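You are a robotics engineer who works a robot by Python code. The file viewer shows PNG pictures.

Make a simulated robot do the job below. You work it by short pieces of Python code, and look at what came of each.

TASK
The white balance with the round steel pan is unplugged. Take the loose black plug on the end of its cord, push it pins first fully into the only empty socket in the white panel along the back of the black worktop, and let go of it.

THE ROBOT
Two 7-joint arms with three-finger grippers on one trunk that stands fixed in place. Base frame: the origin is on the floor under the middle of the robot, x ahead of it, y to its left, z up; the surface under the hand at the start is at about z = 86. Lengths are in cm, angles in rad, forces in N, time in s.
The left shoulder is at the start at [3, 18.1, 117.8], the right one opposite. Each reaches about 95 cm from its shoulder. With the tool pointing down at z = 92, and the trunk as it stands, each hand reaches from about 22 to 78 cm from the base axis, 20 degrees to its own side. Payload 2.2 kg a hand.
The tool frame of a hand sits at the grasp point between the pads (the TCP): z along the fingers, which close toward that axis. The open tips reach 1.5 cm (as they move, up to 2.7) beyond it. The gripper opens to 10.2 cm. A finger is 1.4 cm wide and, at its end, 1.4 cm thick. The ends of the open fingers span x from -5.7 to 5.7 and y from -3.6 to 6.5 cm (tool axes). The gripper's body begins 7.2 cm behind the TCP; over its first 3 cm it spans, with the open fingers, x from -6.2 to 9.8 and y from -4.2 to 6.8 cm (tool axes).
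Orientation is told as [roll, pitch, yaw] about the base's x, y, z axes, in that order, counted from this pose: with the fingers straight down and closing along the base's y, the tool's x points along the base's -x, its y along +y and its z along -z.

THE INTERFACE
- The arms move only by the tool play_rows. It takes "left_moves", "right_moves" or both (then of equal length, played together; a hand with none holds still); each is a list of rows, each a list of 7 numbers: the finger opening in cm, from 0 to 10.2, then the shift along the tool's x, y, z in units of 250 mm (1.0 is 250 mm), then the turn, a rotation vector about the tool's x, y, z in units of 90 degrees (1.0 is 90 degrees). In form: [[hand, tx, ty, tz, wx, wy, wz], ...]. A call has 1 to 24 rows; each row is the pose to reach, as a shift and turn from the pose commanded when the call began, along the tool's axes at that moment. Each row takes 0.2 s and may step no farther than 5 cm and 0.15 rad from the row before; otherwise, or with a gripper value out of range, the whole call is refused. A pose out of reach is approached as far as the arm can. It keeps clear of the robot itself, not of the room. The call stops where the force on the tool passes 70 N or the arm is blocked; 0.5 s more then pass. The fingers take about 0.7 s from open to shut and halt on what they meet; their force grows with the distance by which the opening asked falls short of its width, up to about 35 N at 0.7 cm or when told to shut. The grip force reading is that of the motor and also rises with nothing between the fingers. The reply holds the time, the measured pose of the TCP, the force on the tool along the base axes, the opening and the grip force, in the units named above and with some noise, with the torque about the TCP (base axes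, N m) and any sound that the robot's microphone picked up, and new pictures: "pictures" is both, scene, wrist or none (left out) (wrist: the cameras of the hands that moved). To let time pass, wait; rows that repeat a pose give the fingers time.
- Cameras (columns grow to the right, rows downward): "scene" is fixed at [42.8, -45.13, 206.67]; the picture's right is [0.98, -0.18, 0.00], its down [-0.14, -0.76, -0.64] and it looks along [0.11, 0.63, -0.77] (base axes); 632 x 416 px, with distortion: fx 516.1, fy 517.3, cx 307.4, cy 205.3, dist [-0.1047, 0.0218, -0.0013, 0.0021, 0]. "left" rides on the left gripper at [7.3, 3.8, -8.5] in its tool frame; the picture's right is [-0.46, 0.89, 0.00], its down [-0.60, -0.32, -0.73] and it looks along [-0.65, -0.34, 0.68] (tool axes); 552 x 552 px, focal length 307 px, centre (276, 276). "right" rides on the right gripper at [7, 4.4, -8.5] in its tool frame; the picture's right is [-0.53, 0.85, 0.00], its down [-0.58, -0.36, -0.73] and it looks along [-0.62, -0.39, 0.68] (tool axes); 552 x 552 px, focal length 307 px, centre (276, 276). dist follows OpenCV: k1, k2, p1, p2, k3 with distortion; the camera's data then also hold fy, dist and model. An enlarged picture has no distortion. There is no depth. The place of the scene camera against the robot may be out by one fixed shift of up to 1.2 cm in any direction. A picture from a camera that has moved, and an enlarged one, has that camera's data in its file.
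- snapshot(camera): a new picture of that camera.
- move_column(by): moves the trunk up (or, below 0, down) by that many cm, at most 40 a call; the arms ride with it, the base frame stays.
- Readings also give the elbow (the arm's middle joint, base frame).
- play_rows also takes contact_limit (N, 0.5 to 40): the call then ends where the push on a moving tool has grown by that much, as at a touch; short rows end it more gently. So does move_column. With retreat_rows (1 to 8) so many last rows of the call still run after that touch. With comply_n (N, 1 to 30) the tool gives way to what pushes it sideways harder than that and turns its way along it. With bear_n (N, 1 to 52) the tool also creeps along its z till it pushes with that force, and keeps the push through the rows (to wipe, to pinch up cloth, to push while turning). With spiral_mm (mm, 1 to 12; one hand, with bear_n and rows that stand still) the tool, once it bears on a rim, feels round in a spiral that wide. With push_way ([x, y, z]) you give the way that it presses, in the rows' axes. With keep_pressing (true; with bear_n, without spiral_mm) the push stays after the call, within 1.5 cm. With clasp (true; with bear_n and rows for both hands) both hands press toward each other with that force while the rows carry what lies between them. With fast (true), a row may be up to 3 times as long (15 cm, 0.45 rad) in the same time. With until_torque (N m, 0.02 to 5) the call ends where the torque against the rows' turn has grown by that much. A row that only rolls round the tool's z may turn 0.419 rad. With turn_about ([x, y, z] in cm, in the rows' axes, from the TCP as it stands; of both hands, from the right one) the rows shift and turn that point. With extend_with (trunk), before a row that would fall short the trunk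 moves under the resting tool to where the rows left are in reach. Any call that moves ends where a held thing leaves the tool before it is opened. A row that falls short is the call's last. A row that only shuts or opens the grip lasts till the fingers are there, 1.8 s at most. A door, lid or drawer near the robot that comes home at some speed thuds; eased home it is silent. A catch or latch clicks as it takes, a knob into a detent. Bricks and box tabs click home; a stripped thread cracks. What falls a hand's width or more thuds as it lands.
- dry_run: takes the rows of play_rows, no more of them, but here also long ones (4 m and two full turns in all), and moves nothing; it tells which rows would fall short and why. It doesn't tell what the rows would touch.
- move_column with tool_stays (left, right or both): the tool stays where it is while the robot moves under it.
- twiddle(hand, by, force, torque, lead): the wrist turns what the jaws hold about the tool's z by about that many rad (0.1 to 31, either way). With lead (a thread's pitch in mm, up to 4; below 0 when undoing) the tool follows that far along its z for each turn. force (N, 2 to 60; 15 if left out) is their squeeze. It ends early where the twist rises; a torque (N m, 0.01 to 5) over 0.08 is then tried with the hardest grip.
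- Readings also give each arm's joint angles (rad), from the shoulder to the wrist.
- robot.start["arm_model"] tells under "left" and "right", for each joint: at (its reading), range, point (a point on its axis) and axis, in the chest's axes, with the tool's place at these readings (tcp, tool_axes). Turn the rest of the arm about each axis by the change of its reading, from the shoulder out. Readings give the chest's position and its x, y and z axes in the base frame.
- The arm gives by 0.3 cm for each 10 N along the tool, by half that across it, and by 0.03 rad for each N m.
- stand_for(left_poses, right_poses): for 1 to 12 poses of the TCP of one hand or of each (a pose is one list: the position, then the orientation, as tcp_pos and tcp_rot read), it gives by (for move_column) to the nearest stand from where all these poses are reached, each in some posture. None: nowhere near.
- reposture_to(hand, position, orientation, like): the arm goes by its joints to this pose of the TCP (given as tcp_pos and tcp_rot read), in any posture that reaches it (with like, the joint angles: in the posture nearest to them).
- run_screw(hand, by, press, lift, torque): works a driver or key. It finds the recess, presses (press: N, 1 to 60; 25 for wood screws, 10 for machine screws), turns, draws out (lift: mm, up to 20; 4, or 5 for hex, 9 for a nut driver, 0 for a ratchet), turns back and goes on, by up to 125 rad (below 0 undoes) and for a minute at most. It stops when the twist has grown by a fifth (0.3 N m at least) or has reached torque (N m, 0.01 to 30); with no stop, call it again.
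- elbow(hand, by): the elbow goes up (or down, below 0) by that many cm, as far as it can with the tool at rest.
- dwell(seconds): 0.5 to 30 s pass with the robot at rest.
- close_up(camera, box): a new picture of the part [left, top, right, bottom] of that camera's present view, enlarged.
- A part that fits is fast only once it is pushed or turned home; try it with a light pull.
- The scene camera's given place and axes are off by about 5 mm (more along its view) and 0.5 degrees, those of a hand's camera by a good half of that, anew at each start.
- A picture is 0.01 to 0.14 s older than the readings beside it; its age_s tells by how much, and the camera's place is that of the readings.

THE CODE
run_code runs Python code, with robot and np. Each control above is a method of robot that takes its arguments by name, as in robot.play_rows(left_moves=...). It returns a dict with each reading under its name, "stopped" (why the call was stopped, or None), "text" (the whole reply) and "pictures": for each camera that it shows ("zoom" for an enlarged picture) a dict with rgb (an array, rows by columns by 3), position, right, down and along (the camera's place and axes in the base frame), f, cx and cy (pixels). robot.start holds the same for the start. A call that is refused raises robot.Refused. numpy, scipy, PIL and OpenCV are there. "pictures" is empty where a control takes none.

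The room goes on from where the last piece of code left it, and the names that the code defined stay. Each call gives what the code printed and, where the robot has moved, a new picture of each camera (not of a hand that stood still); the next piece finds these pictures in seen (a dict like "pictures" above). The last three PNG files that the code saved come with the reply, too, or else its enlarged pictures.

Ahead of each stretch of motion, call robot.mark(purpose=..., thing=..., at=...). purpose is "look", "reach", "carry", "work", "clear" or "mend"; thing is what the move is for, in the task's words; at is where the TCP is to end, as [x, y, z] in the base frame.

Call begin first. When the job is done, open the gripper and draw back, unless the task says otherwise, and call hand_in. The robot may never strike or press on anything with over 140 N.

Request:
begin()

```text
The code runs in /workdir/runs/start0.
time_s: 0.0
left_tcp_pos: [36.76, 40.04, 134.76]
left_tcp_rot: [-0.001, 0.001, 0.0]
left_force: [-0.1, -0.5, 0.5]
left_torque: [-0.02, -0.02, 0.02]
left_gripper_width: 10.02
left_finger_force: 0.1
left_joint angles: [0.195, -0.091, -0.01, 1.571, -0.344, 1.599, -0.218]
left_elbow: [3.15, 31.0, 153.21]
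right_tcp_pos: [49.45, 1.1, 133.13]
right_tcp_rot: [-0.001, 0.002, -0.002]
right_force: [0.1, 0.2, 0.2]
right_torque: [0.03, -0.01, -0.01]
right_gripper_width: 9.96
right_finger_force: 0.0
right_joint angles: [-0.593, 0.442, 0.099, 1.178, -0.29, 1.62, 0.607]
right_elbow: [20.1, -17.68, 150.97]
trunk travel left (down, up): [-26.2, 27.8]
chest position: [0.3, 0.2, 117.71]
chest axes: [[1.0, 0.0, -0.0023], [0.0, 1.0, -0.0012], [0.0023, 0.0012, 1.0]]
at 0 s; pictures: scene, right, left
```

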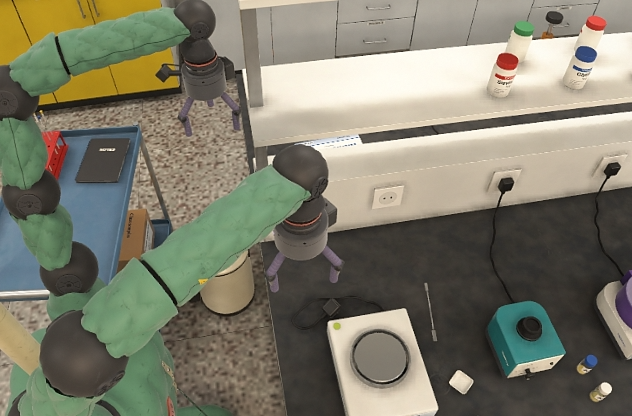

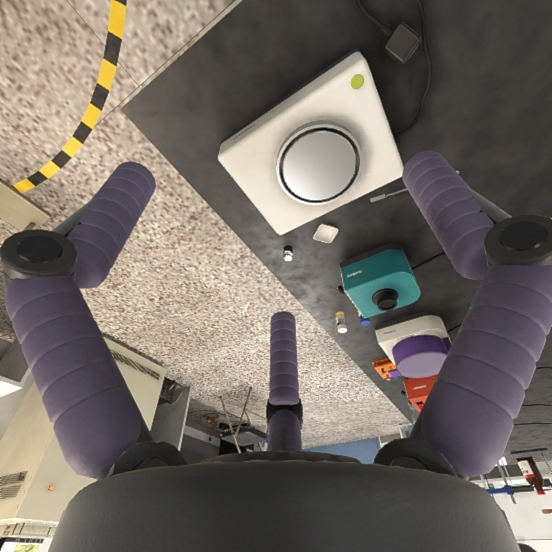

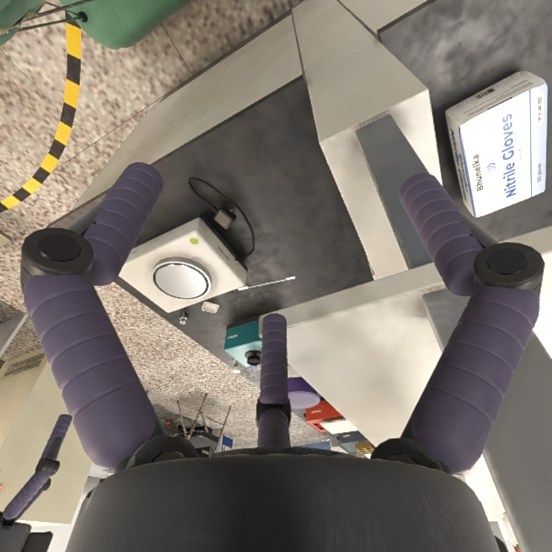

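```python
import json
from PIL import Image
S=robot.start
print(S.keys())
for k,v in S['pictures'].items():
    print(k,{a:b for a,b in v.items() if a!='rgb'})
print(S['arm_model'])
z1=robot.close_up(camera='scene',box=[285,270,395,345])
z2=robot.close_up(camera='scene',box=[350,170,430,225])
z3=robot.close_up(camera='right',box=[350,0,450,100])
print(z1['text'])
for z in (z1,z2,z3): print({a:b for a,b in z['pictures']['zoom'].items() if a!='rgb'}, z['pictures']['zoom']['rgb'].shape)
```

```text
dict_keys(['stopped', 'text', 'time_s', 'left_tcp_pos', 'left_tcp_rot', 'left_force', 'left_torque', 'left_gripper_width', 'left_finger_force', 'left_joint angles', 'left_elbow', 'right_tcp_pos', 'right_tcp_rot', 'right_force', 'right_torque', 'right_gripper_width', 'right_finger_force', 'right_joint angles', 'right_elbow', 'trunk travel left (down, up)', 'chest position', 'chest axes', 'pictures', 'arm_model'])
scene {'position': array([ 42.8 , -45.13, 206.67]), 'right': array([ 0.9845, -0.1756,  0.    ]), 'down': array([-0.1355, -0.7595, -0.6362]), 'along': array([ 0.1117,  0.6263, -0.7715]), 'f': 516.1, 'cx': 307.4, 'cy': 205.3, 'fy': 517.3, 'dist': array([-0.1047,  0.0218, -0.0013,  0.0021,  0.    ]), 'model': 'radial', 'age_s': 0.046}
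right {'position': array([ 42.53,   5.5 , 141.83]), 'right': array([ 5.352e-01,  8.448e-01, -6.000e-04]), 'down': array([ 0.577 , -0.365 ,  0.7307]), 'along': array([ 0.617 , -0.3915, -0.6828]), 'f': 307.4, 'cx': 276.0, 'cy': 276.0, 'age_s': 0.025}
left {'position': array([ 29.62,  43.92, 143.17]), 'right': array([ 0.4638,  0.886 , -0.0018]), 'down': array([ 0.605 , -0.3152,  0.7312]), 'along': array([ 0.6472, -0.3403, -0.6822]), 'f': 307.4, 'cx': 276.0, 'cy': 276.0, 'age_s': 0.055}
{'left': {'at': [0.19583, -0.09128, -0.01082, 1.57115, -0.34313, 1.5982, -0.21817], 'range': [[-2.25147, 2.25147], [-1.46608, 2.05949], [-0.45379, 1.65806], [0.03491, 2.56563], [-2.86234, 2.86234], [-2.00713, 2.00713], [-3.00197, 3.00197]], 'point': [[2.76, 12.26, -15.58], [2.72, 17.98, 0.16], [1.01, 24.04, 17.79], [2.81, 30.88, 35.54], [13.21, 34.5, 39.46], [36.14, 39.59, 40.21], [36.17, 39.6, 33.21]], 'axis': [[-0.0022, 0.3418, 0.9398], [-0.1938, 0.9218, -0.3357], [-0.1938, 0.9218, -0.3357], [-0.1938, 0.9218, -0.3357], [-0.9758, -0.2166, -0.0315], [-0.2168, 0.9762, 0.0007], [-0.0038, -0.0016, 1.0]], 'slides': [False, False, False, False, False, False, False], 'tcp': [36.23, 39.63, 17.36], 'tool_axes': [[-1.0, -0.0002, -0.0038], [-0.0002, 1.0, 0.0016], [0.0038, 0.0016, -1.0]]}, 'right': {'at': [-0.59324, 0.44209, 0.10018, 1.1774, -0.28903, 1.61984, 0.6079], 'range': [[-2.25147, 2.25147], [-1.46608, 2.05949], [-0.45379, 1.65806], [0.03491, 2.56563], [-2.86234, 2.86234], [-2.00713, 2.00713], [-3.00197, 3.00197]], 'point': [[2.76, -12.5, -15.61], [2.72, -18.27, 0.12], [9.32, -19.88, 17.56], [20.0, -17.95, 33.29], [29.52, -12.64, 37.51], [48.79, 0.76, 38.75], [48.82, 0.77, 31.75]], 'axis': [[0.0022, 0.344, -0.939], [-0.5597, 0.7785, 0.284], [-0.5597, 0.7785, 0.284], [-0.5597, 0.7785, 0.284], [0.8199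, 0.5701, 0.0529], [-0.5709, 0.821, -0.0007], [0.0035, 0.0016, -1.0]], 'slides': [False, False, False, False, False, False, False], 'tcp': [48.87, 0.79, 15.9], 'tool_axes': [[-1.0, 0.0004, -0.0035], [0.0004, 1.0, 0.0016], [0.0035, 0.0016, -1.0]]}}
5.44 times; it has an f, cx and cy of its own
{'position': array([ 42.8 , -45.13, 206.67]), 'right': array([ 0.9845, -0.1756,  0.    ]), 'down': array([-0.1355, -0.7595, -0.6362]), 'along': array([ 0.1117,  0.6263, -0.7715]), 'f': 2809.3, 'cx': 136.8, 'cy': -352.2, 'age_s': 0.046} (415, 632, 3)
{'position': array([ 42.8 , -45.13, 206.67]), 'right': array([ 0.9845, -0.1756,  0.    ]), 'down': array([-0.1355, -0.7595, -0.6362]), 'along': array([ 0.1117,  0.6263, -0.7715]), 'f': 3882.3, 'cx': -307.5, 'cy': 266.3, 'age_s': 0.046} (415, 632, 3)
{'position': array([ 42.53,   5.5 , 141.83]), 'right': array([ 5.352e-01,  8.448e-01, -6.000e-04]), 'down': array([ 0.577 , -0.365 ,  0.7307]), 'along': array([ 0.617 , -0.3915, -0.6828]), 'f': 1696.9, 'cx': -408.5, 'cy': 1523.5, 'age_s': 0.025} (552, 552, 3)
at 0 s; pictures: 002_zoom.png, 003_zoom.png, 004_zoom.png
```

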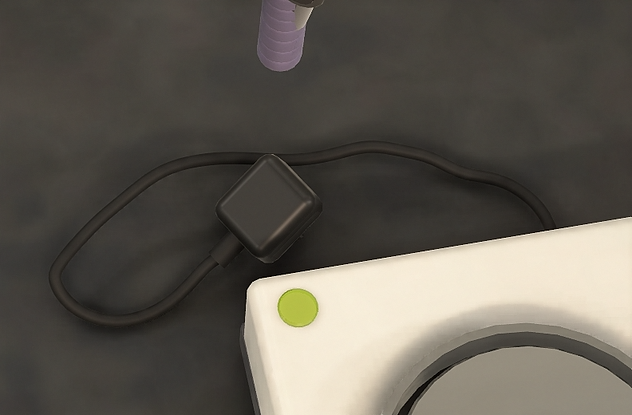

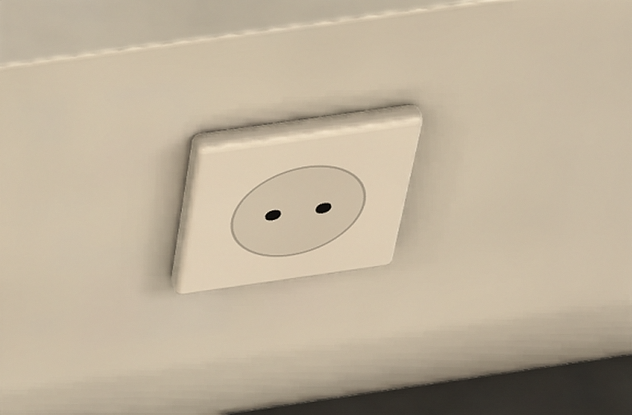

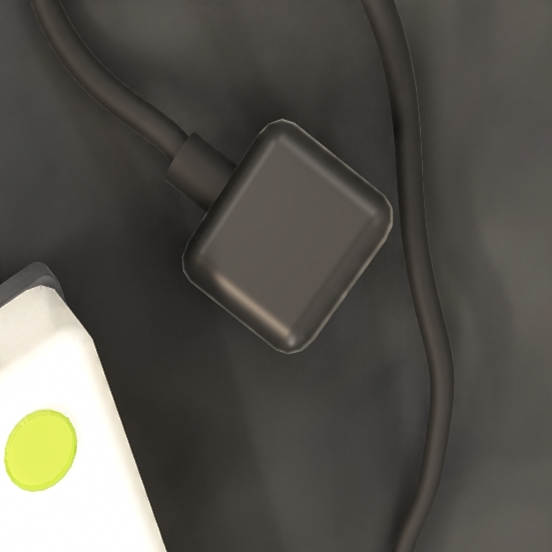

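```python
z4=robot.close_up(camera='left',box=[195,185,260,250])
z5=robot.close_up(camera='scene',box=[470,160,545,215])
z6=robot.close_up(camera='scene',box=[570,145,632,195])
for z in (z4,z5,z6): print({a:b for a,b in z['pictures']['zoom'].items() if a!='rgb'}, z['pictures']['zoom']['rgb'].shape)
```

```text
{'position': array([ 29.62,  43.92, 143.17]), 'right': array([ 0.4638,  0.886 , -0.0018]), 'down': array([ 0.605 , -0.3152,  0.7312]), 'along': array([ 0.6472, -0.3403, -0.6822]), 'f': 2610.7, 'cx': 687.9, 'cy': 772.8, 'age_s': 0.055} (552, 552, 3)
{'position': array([ 42.8 , -45.13, 206.67]), 'right': array([ 0.9845, -0.1756,  0.    ]), 'down': array([-0.1355, -0.7595, -0.6362]), 'along': array([ 0.1117,  0.6263, -0.7715]), 'f': 3821.7, 'cx': -1188.5, 'cy': 340.4, 'age_s': 0.046} (415, 632, 3)
{'position': array([ 42.8 , -45.13, 206.67]), 'right': array([ 0.9845, -0.1756,  0.    ]), 'down': array([-0.1355, -0.7595, -0.6362]), 'along': array([ 0.1117,  0.6263, -0.7715]), 'f': 4117.2, 'cx': -2102.0, 'cy': 497.1, 'age_s': 0.046} (415, 632, 3)
at 0 s; pictures: 005_zoom.png, 006_zoom.png, 007_zoom.png
```

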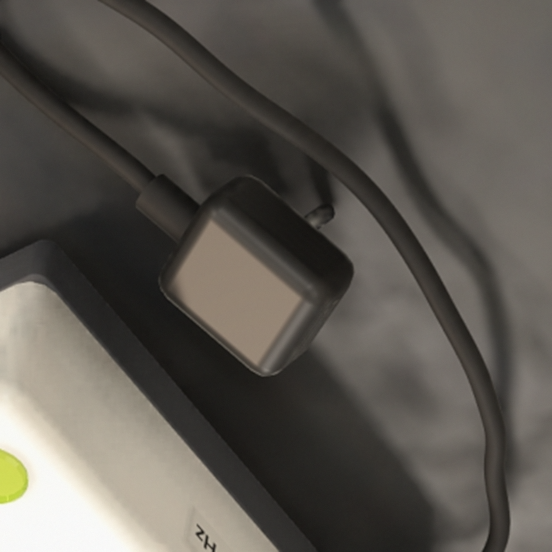

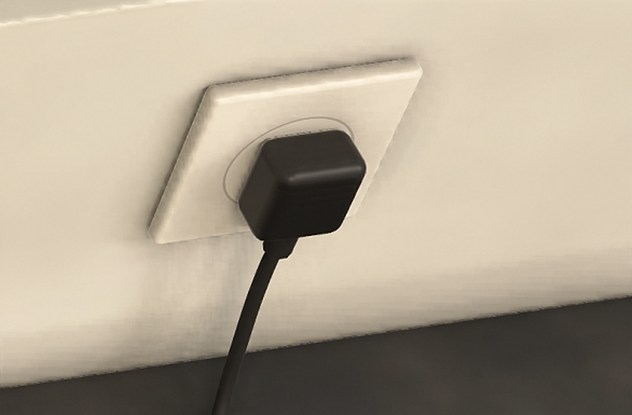

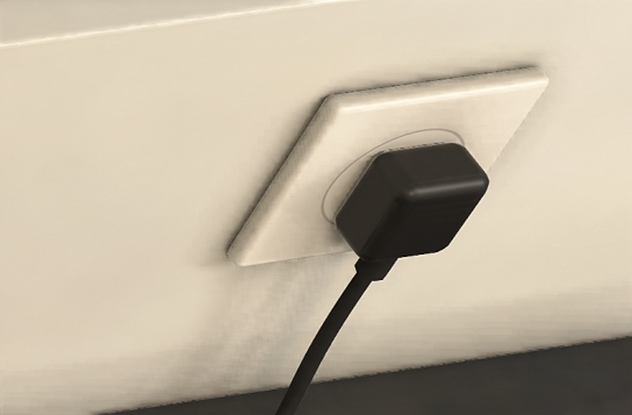

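```python
import cv2
from scipy.spatial.transform import Rotation as Rot
from scipy.optimize import least_squares
np.set_printoptions(precision=3,suppress=True,linewidth=150)
def cam(z): return z['pictures']['zoom']
def ray(c,u,v):
    if 'dist' in c:
        K=np.array([[c['f'],0,c['cx']],[0,c['fy'],c['cy']],[0,0,1]])
        x,y=cv2.undistortPoints(np.array([[[u,v]]],float),K,np.array(c['dist']))[0,0]
    else: x,y=(u-c['cx'])/c['f'],(v-c['cy'])/c['f']
    d=c['along']+x*c['right']+y*c['down']
    return np.array(c['position']),d/np.linalg.norm(d)
def proj(c,P):
    P=np.atleast_2d(P)-c['position']
    x=P@c['right']/(P@c['along']); y=P@c['down']/(P@c['along'])
    if 'dist' in c:
        k1,k2,p1,p2,k3=c['dist']; r2=x*x+y*y; g=1+k1*r2+k2*r2*r2+k3*r2**3
        x,y=x*g+2*p1*x*y+p2*(r2+2*x*x), y*g+p1*(r2+2*y*y)+2*p2*x*y
    return np.stack([c['f']*x+c['cx'],c.get('fy',c['f'])*y+c['cy']],1)
def tri(obs):
    A=np.zeros((3,3));b=np.zeros(3);rs=[]
    for c,u,v in obs:
        o,d=ray(c,u,v);M=np.eye(3)-np.outer(d,d);A+=M;b+=M@o;rs.append((o,M))
    P=np.linalg.solve(A,b)
    return P,[round(float(np.linalg.norm(M@(P-o))),2) for o,M in rs]
def onz(c,u,v,z):
    o,d=ray(c,u,v);return o+d*(z-o[2])/d[2]
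def onplane(c,u,v,p,n):
    o,d=ray(c,u,v);return o+d*((np.array(p)-o)@n)/(d@n)
c1,c2,c3,c4,c5,c6=[cam(z) for z in (z1,z2,z3,z4,z5,z6)]
sc,rc,lc=[S['pictures'][k] for k in ('scene','right','left')]
print('top centre',tri([(c1,267,204),(c3,285,235),(c4,239,290)]))
print('top centre RL',tri([(c3,285,235),(c4,239,290)]))
print('green',tri([(c1,298,307),(c3,41,450),(lc,193.5,241)]))
print('green RL',tri([(c3,41,450),(lc,193.5,241)]))
print('relief end',tri([(c1,217,258),(c3,178,155),(c4,146,190)]))
print('relief end RL',tri([(c3,178,155),(c4,146,190)]))
print('spatula',tri([(sc,434,340),(rc,371,199),(lc,240,289)]))
for n,k in (('scene',sc),('right',rc),('left',lc)):
    Image.fromarray(k['rgb']).resize((k['rgb'].shape[1]*2,k['rgb'].shape[0]*2),Image.LANCZOS).save(f's_{n}.png')
```

```text
top centre (array([59.497, 15.486, 89.763]), [0.4, 0.35, 0.09])
top centre RL (array([59.483, 15.321, 89.393]), [0.11, 0.11])
green (array([59.35 ,  8.473, 93.318]), [0.36, 0.32, 0.14])
green RL (array([59.439,  8.222, 92.809]), [0.05, 0.05])
relief end (array([56.969, 14.113, 87.859]), [0.39, 0.37, 0.13])
relief end RL (array([57.047, 13.884, 87.265]), [0.08, 0.08])
spatula (array([83.814,  3.54 , 86.077]), [0.37, 0.58, 0.26])
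at 0 s; pictures: s_scene.png, s_right.png, s_left.png
```

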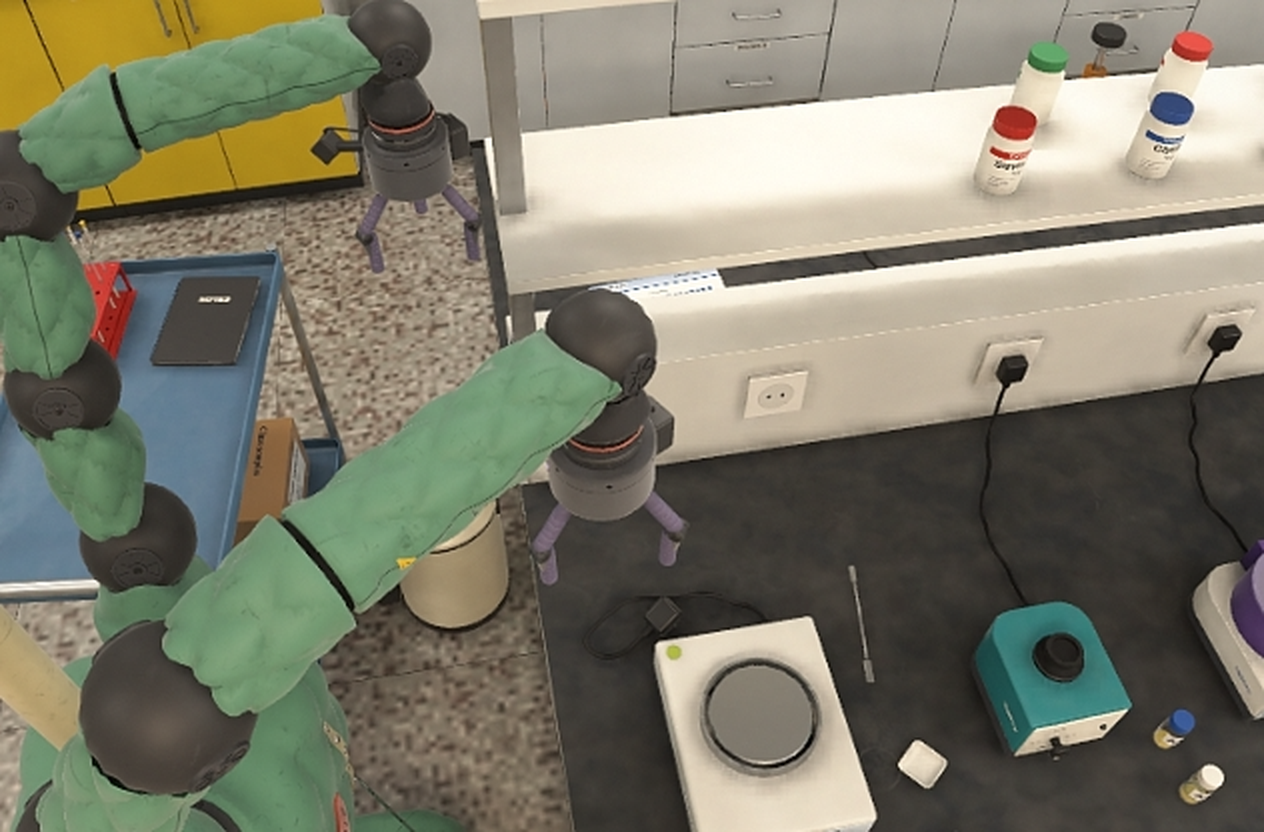

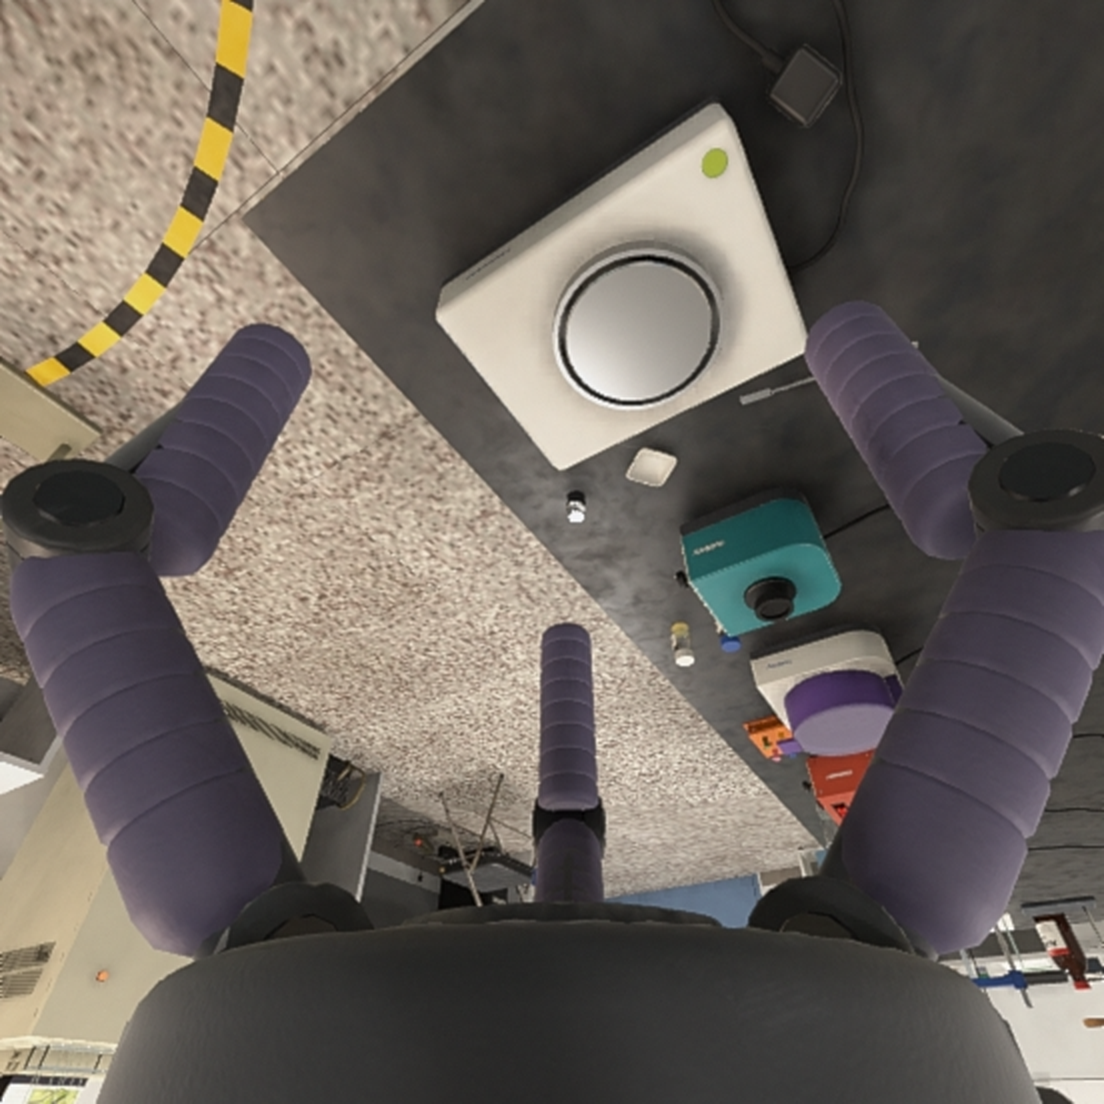

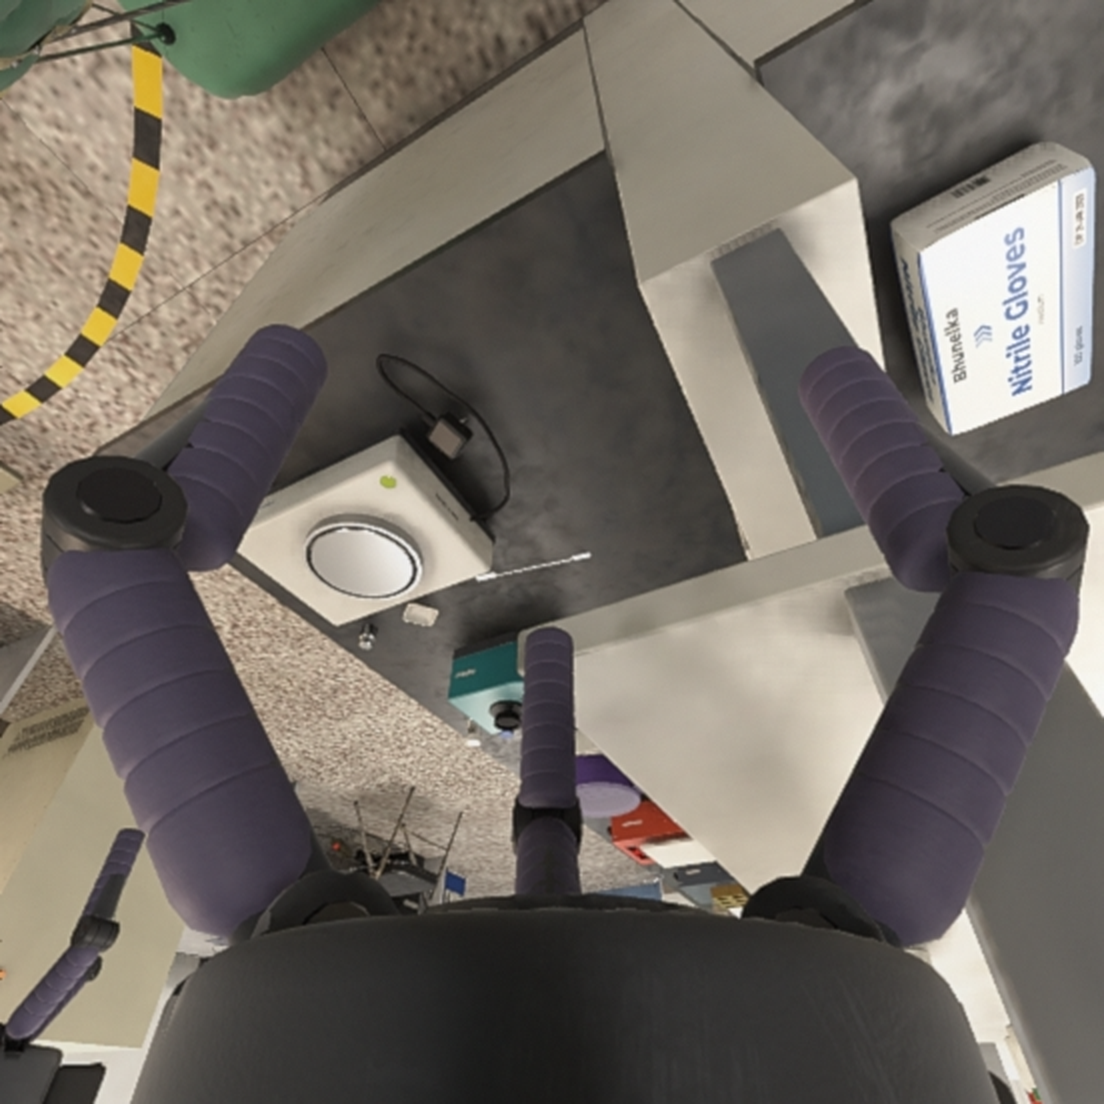

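```python
for zt in (85.3,86):
    print('zt',zt)
    print(' panel base scene',[onz(sc,u/2,v/2,zt) for u,v in ((523,485),(660,465),(900,427),(1100,395),(1260,373))])
    print(' left: table/panel corner',onz(lc,605/2,152/2,zt), 'edge',onz(lc,305/2,327/2,zt))
    print(' table corner right',onz(rc,243/2,218/2,zt), onz(rc,485/2,0,zt))
    print(' table edge scene',onz(sc,523/2,485/2,zt),onz(sc,572/2,830/2,zt))
print('panel top front corner', tri([(lc,640/2,287/2),(sc,511/2,378/2)]))
print('shelf corner',tri([(lc,520/2,632/2),(sc,508/2,294/2)]))
za=robot.close_up(camera='scene',box=[230,100,340,260])
zb=robot.close_up(camera='left',box=[260,50,440,300])
zc=robot.close_up(camera='left',box=[160,250,310,350])
```

```text
zt 85.3
 panel base scene [array([44.906, 42.067, 85.3  ]), array([65.068, 42.117, 85.3  ]), array([102.305,  42.635,  85.3  ]), array([136.136,  43.05 ,  85.3  ]), array([165.36 ,  42.617,  85.3  ])]
 left: table/panel corner [44.289 40.979 85.3  ] edge [44.221  8.499 85.3  ]
 table corner right [ 44.339 -26.854  85.3  ] [44.245 -1.081 85.3  ]
 table edge scene [44.906 42.067 85.3  ] [44.411 -7.601 85.3  ]
zt 86
 panel base scene [array([44.893, 41.564, 86.   ]), array([64.94 , 41.613, 86.   ]), array([101.962,  42.129,  86.   ]), array([135.598,  42.541,  86.   ]), array([164.653,  42.111,  86.   ])]
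 left: table/panel corner [44.112 41.015 86.   ] edge [44.044  8.928 86.   ]
 table corner right [ 44.317 -26.453  86.   ] [44.224 -0.999 86.   ]
 table edge scene [44.893 41.564 86.   ] [44.402 -7.817 86.   ]
panel top front corner (array([ 44.958,  41.301, 109.421]), [0.02, 0.02])
shelf corner (array([ 45.374,  34.497, 130.206]), [0.19, 0.19])
at 0 s; pictures: 008_zoom.png, 009_zoom.png, 010_zoom.png
```

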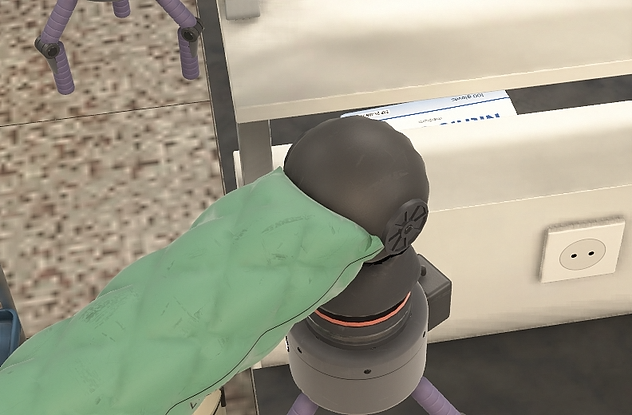

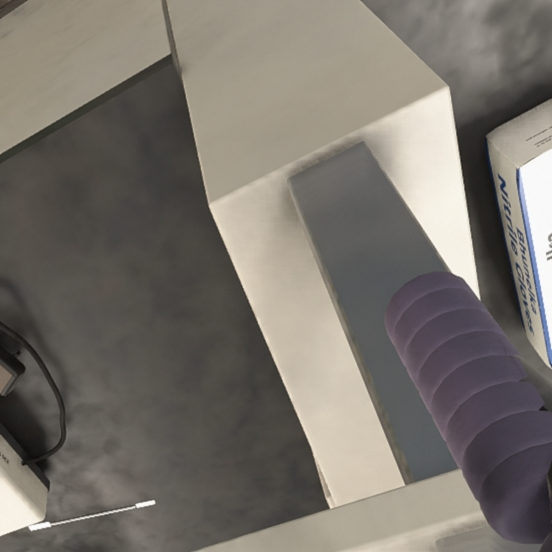

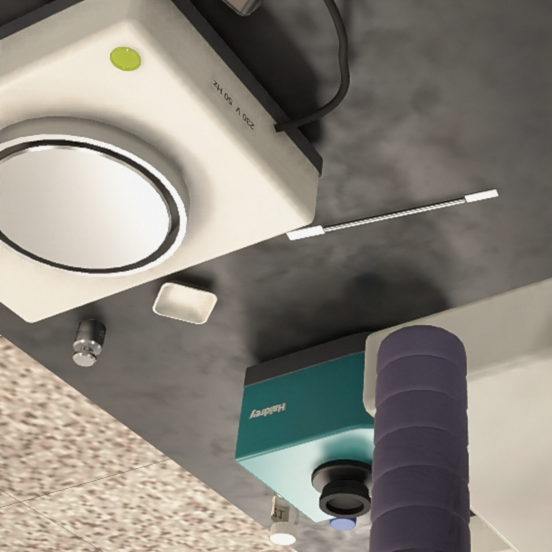

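```python
for yy in (40,40.7,41.4):
    print(yy,[onplane(c2,u,v,[0,yy,0],np.array([0,1,0])) for u,v in ((272.5,215),(323,207.5),(193,141),(423,112),(391,263),(178,293))])
# seated plug
print([onplane(c5,u,v,[0,40.7,0],np.array([0,1,0])) for u,v in ((214,97),(423,68),(158,243),(265,138),(345,128),(238,205))])
print('cord anchor',tri([(cam(zc),277,128),(cam(zc),277,128),(rc,392,137)]))
print('balance top',[onz(rc,u/2,v/2,92.8) for u,v in ((728,115),(808,345),(562,470),(438,315))])
def enh(c,name,g=0.55,box=None,s=2):
    a=c['rgb'].astype(float)/255
    if box: a=a[box[1]:box[3],box[0]:box[2]]
    a=np.clip(a*1.8,0,1)**g
    Image.fromarray((a*255).astype(np.uint8)).resize((int(a.shape[1]*s),int(a.shape[0]*s)),Image.BICUBIC).save(name)
enh(c1,'e1.png',0.9,[170,120,370,300],4)
enh(c3,'e3.png',0.9,[130,80,430,380],3)
enh(c4,'e4.png',0.9,[100,120,400,420],3)
```

```text
40 [array([ 79.159,  40.   , 100.192]), array([ 81.033,  40.   , 100.221]), array([ 75.73 ,  40.   , 104.899]), array([ 84.083,  40.   , 104.776]), array([84.117, 40.   , 96.43 ]), array([76.033, 40.   , 96.424])]
40.7 [array([79.457, 40.7  , 99.317]), array([81.347, 40.7  , 99.346]), array([ 76.001,  40.7  , 104.062]), array([ 84.422,  40.7  , 103.938]), array([84.456, 40.7  , 95.523]), array([76.306, 40.7  , 95.517])]
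41.4 [array([79.756, 41.4  , 98.441]), array([81.662, 41.4  , 98.471]), array([ 76.272,  41.4  , 103.226]), array([ 84.761,  41.4  , 103.1  ]), array([84.796, 41.4  , 94.617]), array([76.58 , 41.4  , 94.611])]
[array([110.542,  40.7  , 103.856]), array([118.737,  40.7  , 103.888]), array([110.728,  40.7  ,  95.626]), array([113.399,  40.7  , 101.081]), array([116.607,  40.7  , 101.021]), array([113.486,  40.7  ,  97.282])]
cord anchor (array([71.861, 10.338, 88.312]), [0.06, 0.06, 0.13])
balance top [array([57.214,  9.977, 92.8  ]), array([76.599,  9.889, 92.8  ]), array([ 77.012, -15.178,  92.8  ]), array([ 57.545, -15.215,  92.8  ])]
at 0 s; pictures: e1.png, e3.png, e4.png
```

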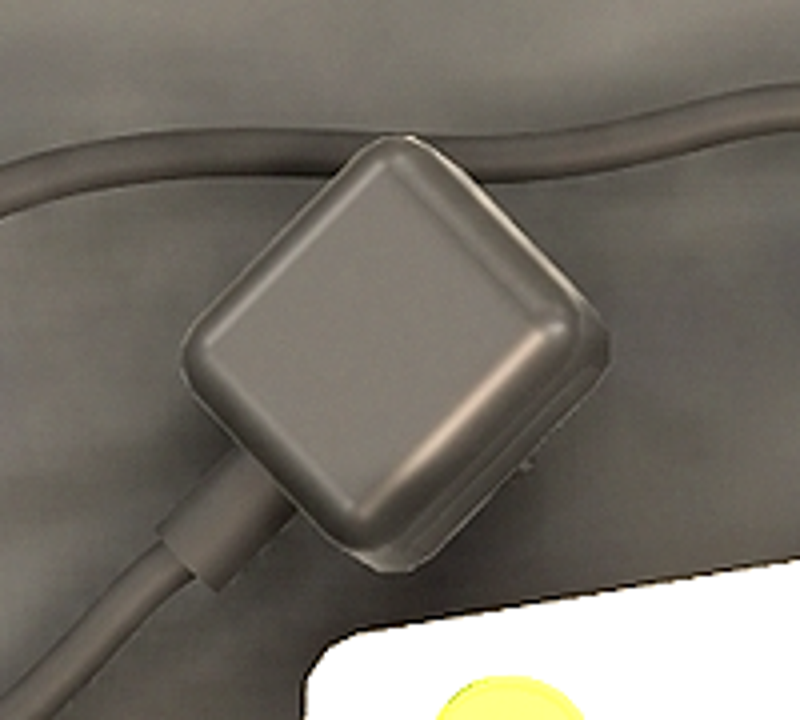

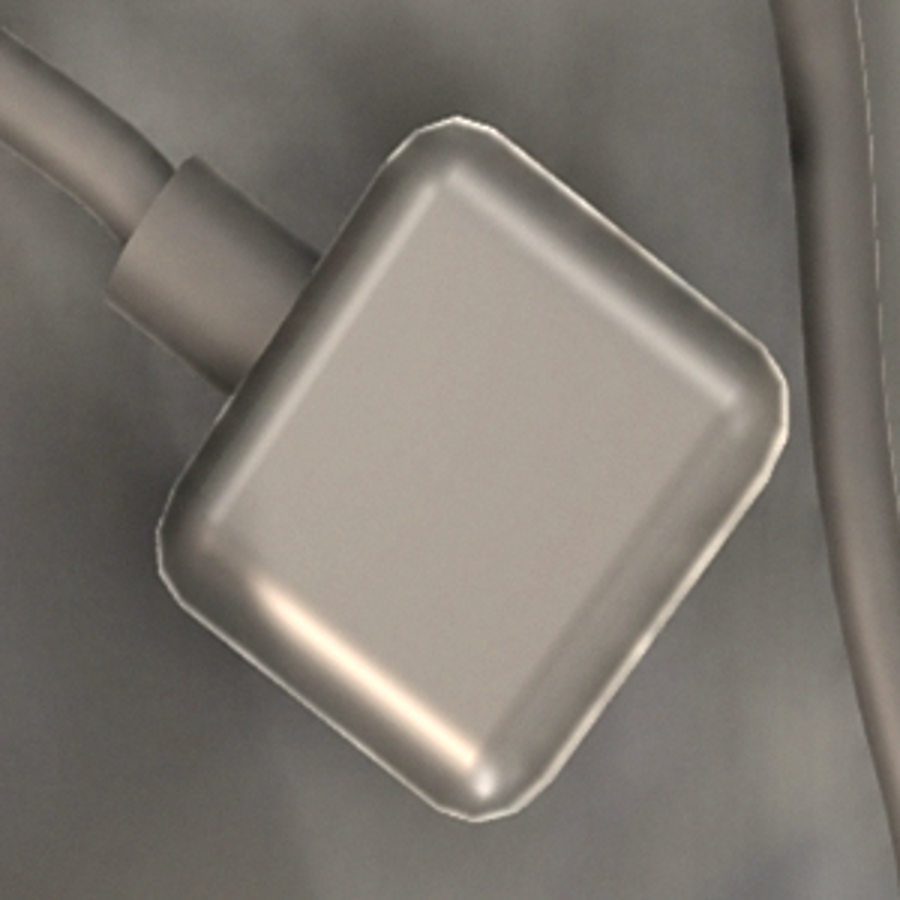

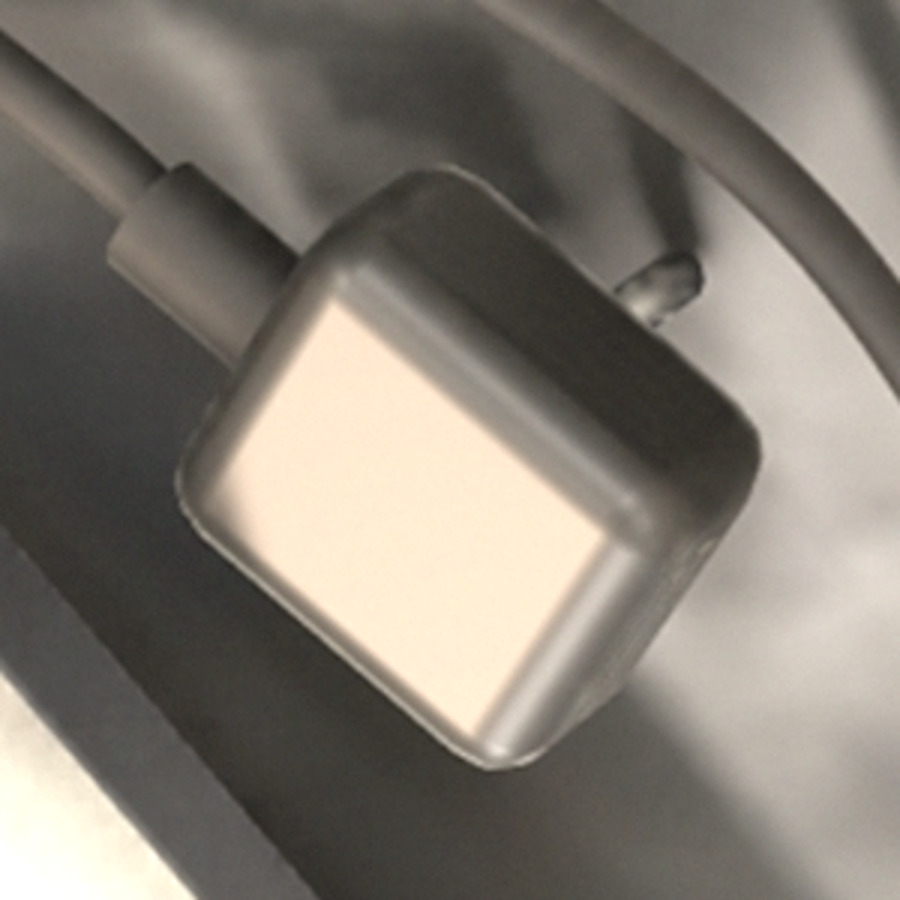

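```python
from scipy.spatial import ConvexHull
import itertools
def cv(pts,off,s): return (np.array(pts,float)+0.5)/s-0.5+np.array(off)
sil1=cv([(400,135),(365,143),(300,212),(240,278),(187,340),(181,370),(195,400),(260,478),(330,545),(380,571),(410,570),(480,503),(550,432),(607,368),(608,335),(580,292),(510,222),(440,155)],(170,120),4)
sil3=cv([(457,116),(410,135),(380,172),(320,260),(232,395),(175,485),(157,540),(162,575),(183,608),(300,700),(440,808),(480,821),(520,811),(555,775),(660,635),(770,478),(788,425),(785,380),(765,347),(630,235),(495,128)],(130,80),3)
sil4=cv([(440,165),(400,175),(340,218),(300,260),(235,365),(185,450),(176,490),(195,528),(330,640),(460,755),(500,770),(540,760),(620,690),(700,572),(755,490),(762,450),(745,410),(620,297),(480,180)],(100,120),3)
SG=np.array(list(itertools.product((-1,1),repeat=3)),float)
def sil_res(c,pts,C,R,h,r,off=(0,0)):
    # virtual camera looking at C
    o=np.array(c['position']);w=C-o;D=np.linalg.norm(w);w/=D
    u=np.cross(w,[0.3,0.2,0.1]);u/=np.linalg.norm(u);v=np.cross(w,u)
    Q=C+(SG*(h-r))@R.T-o
    q=np.stack([Q@u,Q@v],1)/(Q@w)[:,None]*D
    H=q[ConvexHull(q).vertices]
    out=[]
    for p in pts:
        d=ray(c,p[0]+off[0],p[1]+off[1])[1];x=np.array([d@u,d@v])/(d@w)*D
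        A=H;B=np.roll(H,-1,0);t=np.clip(((x-A)*(B-A)).sum(1)/((B-A)**2).sum(1),0,1)
        dist=np.linalg.norm(A+t[:,None]*(B-A)-x,axis=1).min()
        e=B-A;g=x-A
        if (e[:,0]*g[:,1]-e[:,1]*g[:,0]>0).all(): dist=-dist
        out.append(dist-r)
    return np.array(out)
def pt_res(c,p,P,off=(0,0)):
    o,d=ray(c,p[0]+off[0],p[1]+off[1]);e=(P-o)-d*((P-o)@d);return e
# plug frame: x pin line, y toward cord, z toward pins
ycord=np.array([-2.44,-1.44,0]);ycord/=np.linalg.norm(ycord)
R0=np.stack([np.cross(ycord,[0,0,-1]),ycord,[0,0,-1]],1)
def unpack(p):
    return p[:3],R0@Rot.from_rotvec(p[3:6]).as_matrix(),p[6:9],p[9]
def res(p):
    C,R,h,r=unpack(p);o1=p[10:12];o4=p[12:14];rl,rz,pl=p[14:17]
    rel=C+R@[0,rl,rz]
    pins=[C+R@[s*0.95,0,pl] for s in(-1,1)]
    pin=max(pins,key=lambda a:a[1])
    return np.concatenate([sil_res(c1,sil1,C,R,h,r,o1),sil_res(c3,sil3,C,R,h,r),sil_res(c4,sil4,C,R,h,r,o4),
      pt_res(c1,cv((188,560),(170,120),4),rel,o1),pt_res(c3,cv((150,227),(130,80),3),rel),pt_res(c4,cv((150,210),(100,120),3),rel,o4),
      pt_res(c4,cv((680,278),(100,120),3),pin,o4),o1*0.001,o4*0.005])
p0=np.r_[59.6,15.4,88.2,-0.3,0,0,1.8,1.8,1.2,0.4,0,0,0,0,3,0,2.8]
for s in (-0.3,0,0.3):
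    p0[3]=s
    f=least_squares(res,p0);C,R,h,r=unpack(f.x)
    print(f.cost,C,h,r,f.x[10:]);print(R)
```

```text
0.012015780864949543 [59.714 15.401 88.706] [1.813 2.006 1.152] 0.6371528132638421 [-2.03  14.811 -9.401 -0.161  3.384 -0.193  2.877]
[[ 0.486 -0.788  0.378]
 [-0.874 -0.442  0.201]
 [ 0.008 -0.428 -0.904]]
0.01201578085678913 [59.714 15.401 88.706] [1.813 2.006 1.152] 0.6371530129083542 [-2.03  14.811 -9.401 -0.161  3.384 -0.193  2.877]
[[ 0.486 -0.788  0.378]
 [-0.874 -0.442  0.201]
 [ 0.008 -0.428 -0.904]]
0.012015780865647427 [59.714 15.401 88.706] [1.813 2.006 1.152] 0.6371531758672639 [-2.03  14.811 -9.401 -0.162  3.384 -0.193  2.877]
[[ 0.486 -0.788  0.378]
 [-0.874 -0.442  0.201]
 [ 0.008 -0.428 -0.904]]
at 0 s; pictures: none, as the robot has not moved
```

```python
RH=np.diag([-1.,1,-1])
def rpy2R(e): return Rot.from_euler('xyz',e).as_matrix()@RH
def R2rpy(R): return Rot.from_matrix(R@RH).as_euler('xyz')
def Rfinal(a,d=0):
    return Rot.from_euler('z',-a,degrees=True).as_matrix()@Rot.from_euler('x',90-d,degrees=True).as_matrix()@RH
for a in (0,8,12,15,18,22,30):
    Rf=Rfinal(a);p=np.array([80.1,39,99.2])-Rf[:,2]*1.0
    pose=[*p,*R2rpy(Rf)]
    print(a,'L',robot.stand_for(left_poses=[pose])['text'],'| R',robot.stand_for(right_poses=[pose])['text'])
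zd=robot.close_up(camera='scene',box=[145,50,265,145])
ze=robot.close_up(camera='left',box=[175,165,275,265])
zf=robot.close_up(camera='left',box=[0,400,130,530])
```

```text
0 L by: None | R by: None
8 L by: None | R by: None
12 L by: None | R by: None
15 L by: None | R by: None
18 L by: None | R by: None
22 L by: -10.0 | R by: None
30 L by: -10.0 | R by: None
at 0 s; pictures: scene, 025_zoom.png, 026_zoom.png, 027_zoom.png
```

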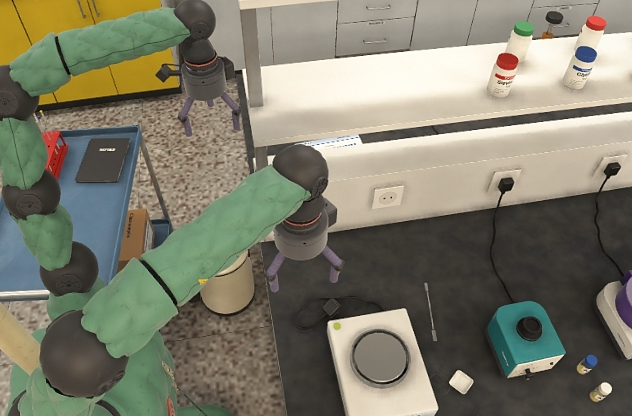

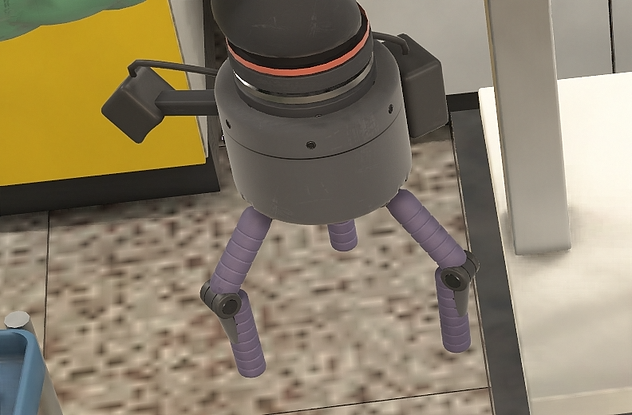

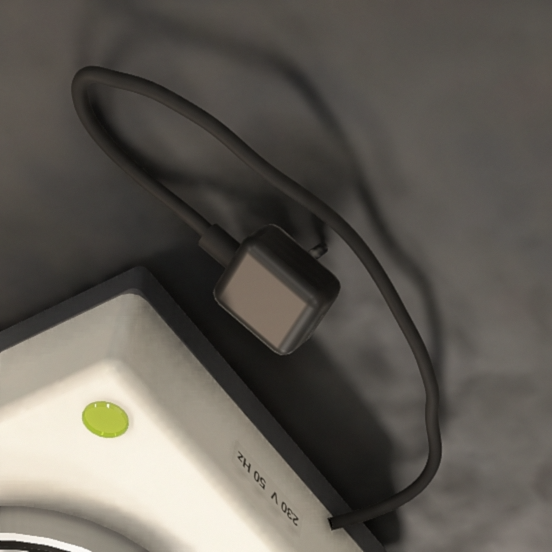

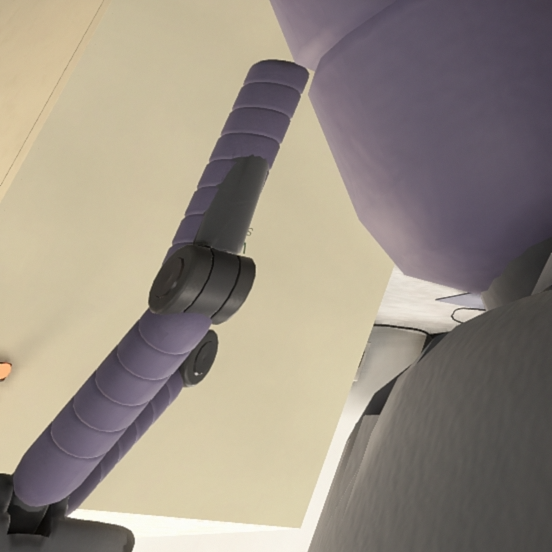

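```python
AM=S['arm_model']['left']
q0=np.array(AM['at']);PT=np.array(AM['point']);AX=np.array(AM['axis']);AX/=np.linalg.norm(AX,axis=1)[:,None]
LIM=np.array(AM['range']);TA=np.array(AM['tool_axes']).T
CH=np.array(S['chest position']);CA=np.array(S['chest axes']).T
def fk(q,dz=0,pts=False):
    R=np.eye(3);t=np.zeros(3);P=[]
    for i in range(7):
        P.append(R@PT[i]+t)
        Ri=Rot.from_rotvec(AX[i]*(q[i]-q0[i])).as_matrix()
        t=t+R@(PT[i]-Ri@PT[i]);R=R@Ri
    o=CH+[0,0,dz]
    p=o+CA@(R@AM['tcp']+t);Rt=CA@R@TA
    return (p,Rt,o+np.array(P)@CA.T) if pts else (p,Rt)
print(fk(np.array(S['left_joint angles'])),S['left_tcp_pos'])
def ik(p,R,dz,qs):
    def r(q):
        a,B=fk(q,dz);return np.r_[a-p,Rot.from_matrix(B@R.T).as_rotvec()*30,(q-qs)*0.05]
    f=least_squares(r,np.clip(qs,LIM[:,0]+.011,LIM[:,1]-.011),bounds=(LIM[:,0]+.01,LIM[:,1]-.01));return f.x,np.linalg.norm(f.fun[:6])
for dz in (-10,-15,-19):
  for a in (10,13,16,18,20,22,25):
    Rf=Rfinal(a);p=np.array([80.1,39,99.2])-Rf[:,2]*1.4
    q,e=ik(p,Rf,dz,np.array([0,1.2,0.1,0.5,-1.5,1.2,0]))
    w=fk(q,dz,True)[2]
    print(dz,a,q,round(e,2),round(np.linalg.norm(w[5]-w[1]),1))
ce=cam(ze)
cordL=np.array([(205,235),(160,195),(115,155),(88,120),(79,85),(92,73),(140,85),(190,112),(240,148),(290,187),(335,220),(370,262),(400,315),(425,365),(433,400),(435,450),(420,485),(380,510),(333,523)],float)
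cordS=np.array([(217,258),(190,288),(160,311),(120,322),(80,315),(55,285),(62,255),(100,213),(150,177),(200,159),(250,157),(300,160),(340,151),(370,146),(410,153),(450,168),(500,181),(535,205),(550,228)],float)
from scipy.interpolate import splprep,splev
tck,_=splprep(cordS.T,s=0);dS=np.array(splev(np.linspace(0,1,400),tck)).T
cord=[]
for i,pL in enumerate(cordL):
    best=[]
    for pS in dS:
        P,e=tri([(ce,pL[0]-6.1,pL[1]),(c1,pS[0]-2,pS[1]+14.8)])
        if 85<P[2]<93:
            o,d=ray(c1,pS[0]-2,pS[1]+14.8);best.append((np.linalg.norm(np.cross(P-o,d)),*P))
    if best:
        b=min(best);print(i,np.array(b));cord.append(b[1:])
cord=np.array(cord);print(np.linalg.norm(np.diff(cord,axis=0),axis=1).sum())
```

```text
(array([ 36.572,  39.83 , 134.915]), array([[-1.   ,  0.001, -0.   ],
       [ 0.001,  1.   ,  0.001],
       [ 0.   ,  0.001, -1.   ]])) [36.76, 40.04, 134.76]
-10 10 [ 0.002  1.695 -0.2    0.31  -1.952  1.465  0.222] 0.68 72.6
-10 13 [ 0.005  1.52   0.037  0.312 -1.971  1.449  0.283] 0.0 72.2
-10 16 [ 0.009  1.343  0.208  0.414 -2.001  1.435  0.376] 0.0 71.0
-10 18 [ 0.012  1.268  0.268  0.475 -2.022  1.42   0.422] 0.0 70.2
-10 20 [ 0.016  1.207  0.313  0.531 -2.045  1.403  0.461] 0.0 69.4
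-10 22 [ 0.021  1.155  0.349  0.582 -2.069  1.384  0.497] 0.0 68.6
-10 25 [ 0.028  1.087  0.393  0.651 -2.108  1.356  0.546] 0.0 67.4
-15 10 [-0.022  1.632 -0.2    0.31  -1.94   1.47   0.153] 0.34 72.6
-15 13 [-0.019  1.378  0.106  0.363 -1.961  1.462  0.255] 0.0 71.8
-15 16 [-0.015  1.239  0.223  0.469 -1.987  1.442  0.335] 0.0 70.5
-15 18 [-0.012  1.172  0.271  0.53  -2.006  1.424  0.377] 0.0 69.7
-15 20 [-0.009  1.116  0.309  0.585 -2.026  1.404  0.414] 0.0 68.9
-15 22 [-0.005  1.067  0.341  0.635 -2.048  1.384  0.448] 0.0 68.1
-15 25 [ 0.003  1.002  0.38   0.703 -2.084  1.352  0.494] 0.0 66.9
-19 10 [-0.041  1.58  -0.2    0.31  -1.932  1.471  0.098] 0.27 72.6
-19 13 [-0.038  1.314  0.107  0.385 -1.951  1.464  0.21 ] 0.0 71.7
-19 16 [-0.035  1.181  0.212  0.494 -1.974  1.441  0.288] 0.0 70.4
-19 18 [-0.032  1.117  0.257  0.556 -1.991  1.422  0.329] 0.0 69.6
-19 20 [-0.029  1.061  0.293  0.611 -2.01   1.401  0.365] 0.0 68.8
-19 22 [-0.025  1.013  0.322  0.661 -2.03   1.379  0.398] 0.0 68.0
-19 25 [-0.018  0.948  0.359  0.73  -2.063  1.345  0.443] 0.0 66.8
0 [ 0.017 54.687 16.284 92.134]
1 [ 0.007 55.12  12.791 86.512]
2 [ 0.007 51.083 14.86  90.989]
3 [ 0.002 51.358 12.285 86.276]
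4 [ 0.004 49.953 13.078 86.564]
5 [ 0.005 49.454 14.331 87.539]
6 [ 0.015 50.488 15.77  87.943]
7 [ 0.005 52.07  16.835 88.212]
8 [ 0.007 53.94  17.744 88.579]
9 [ 0.012 56.156 18.443 88.605]
10 [ 0.005 58.477 18.82  87.927]
11 [ 0.    61.212 18.59  87.081]
12 [ 0.005 63.777 18.424 87.398]
13 [ 0.009 66.332 18.075 87.574]
14 [ 0.01  68.58  17.094 86.913]
15 [ 0.001 70.92  15.8   87.1  ]
16 [ 0.    72.256 14.237 87.295]
17 [ 0.    69.948 13.906 90.907]
18 [ 0.299 68.404 13.051 92.999]
54.683141009257945
at 0 s; pictures: none, as the robot has not moved
```

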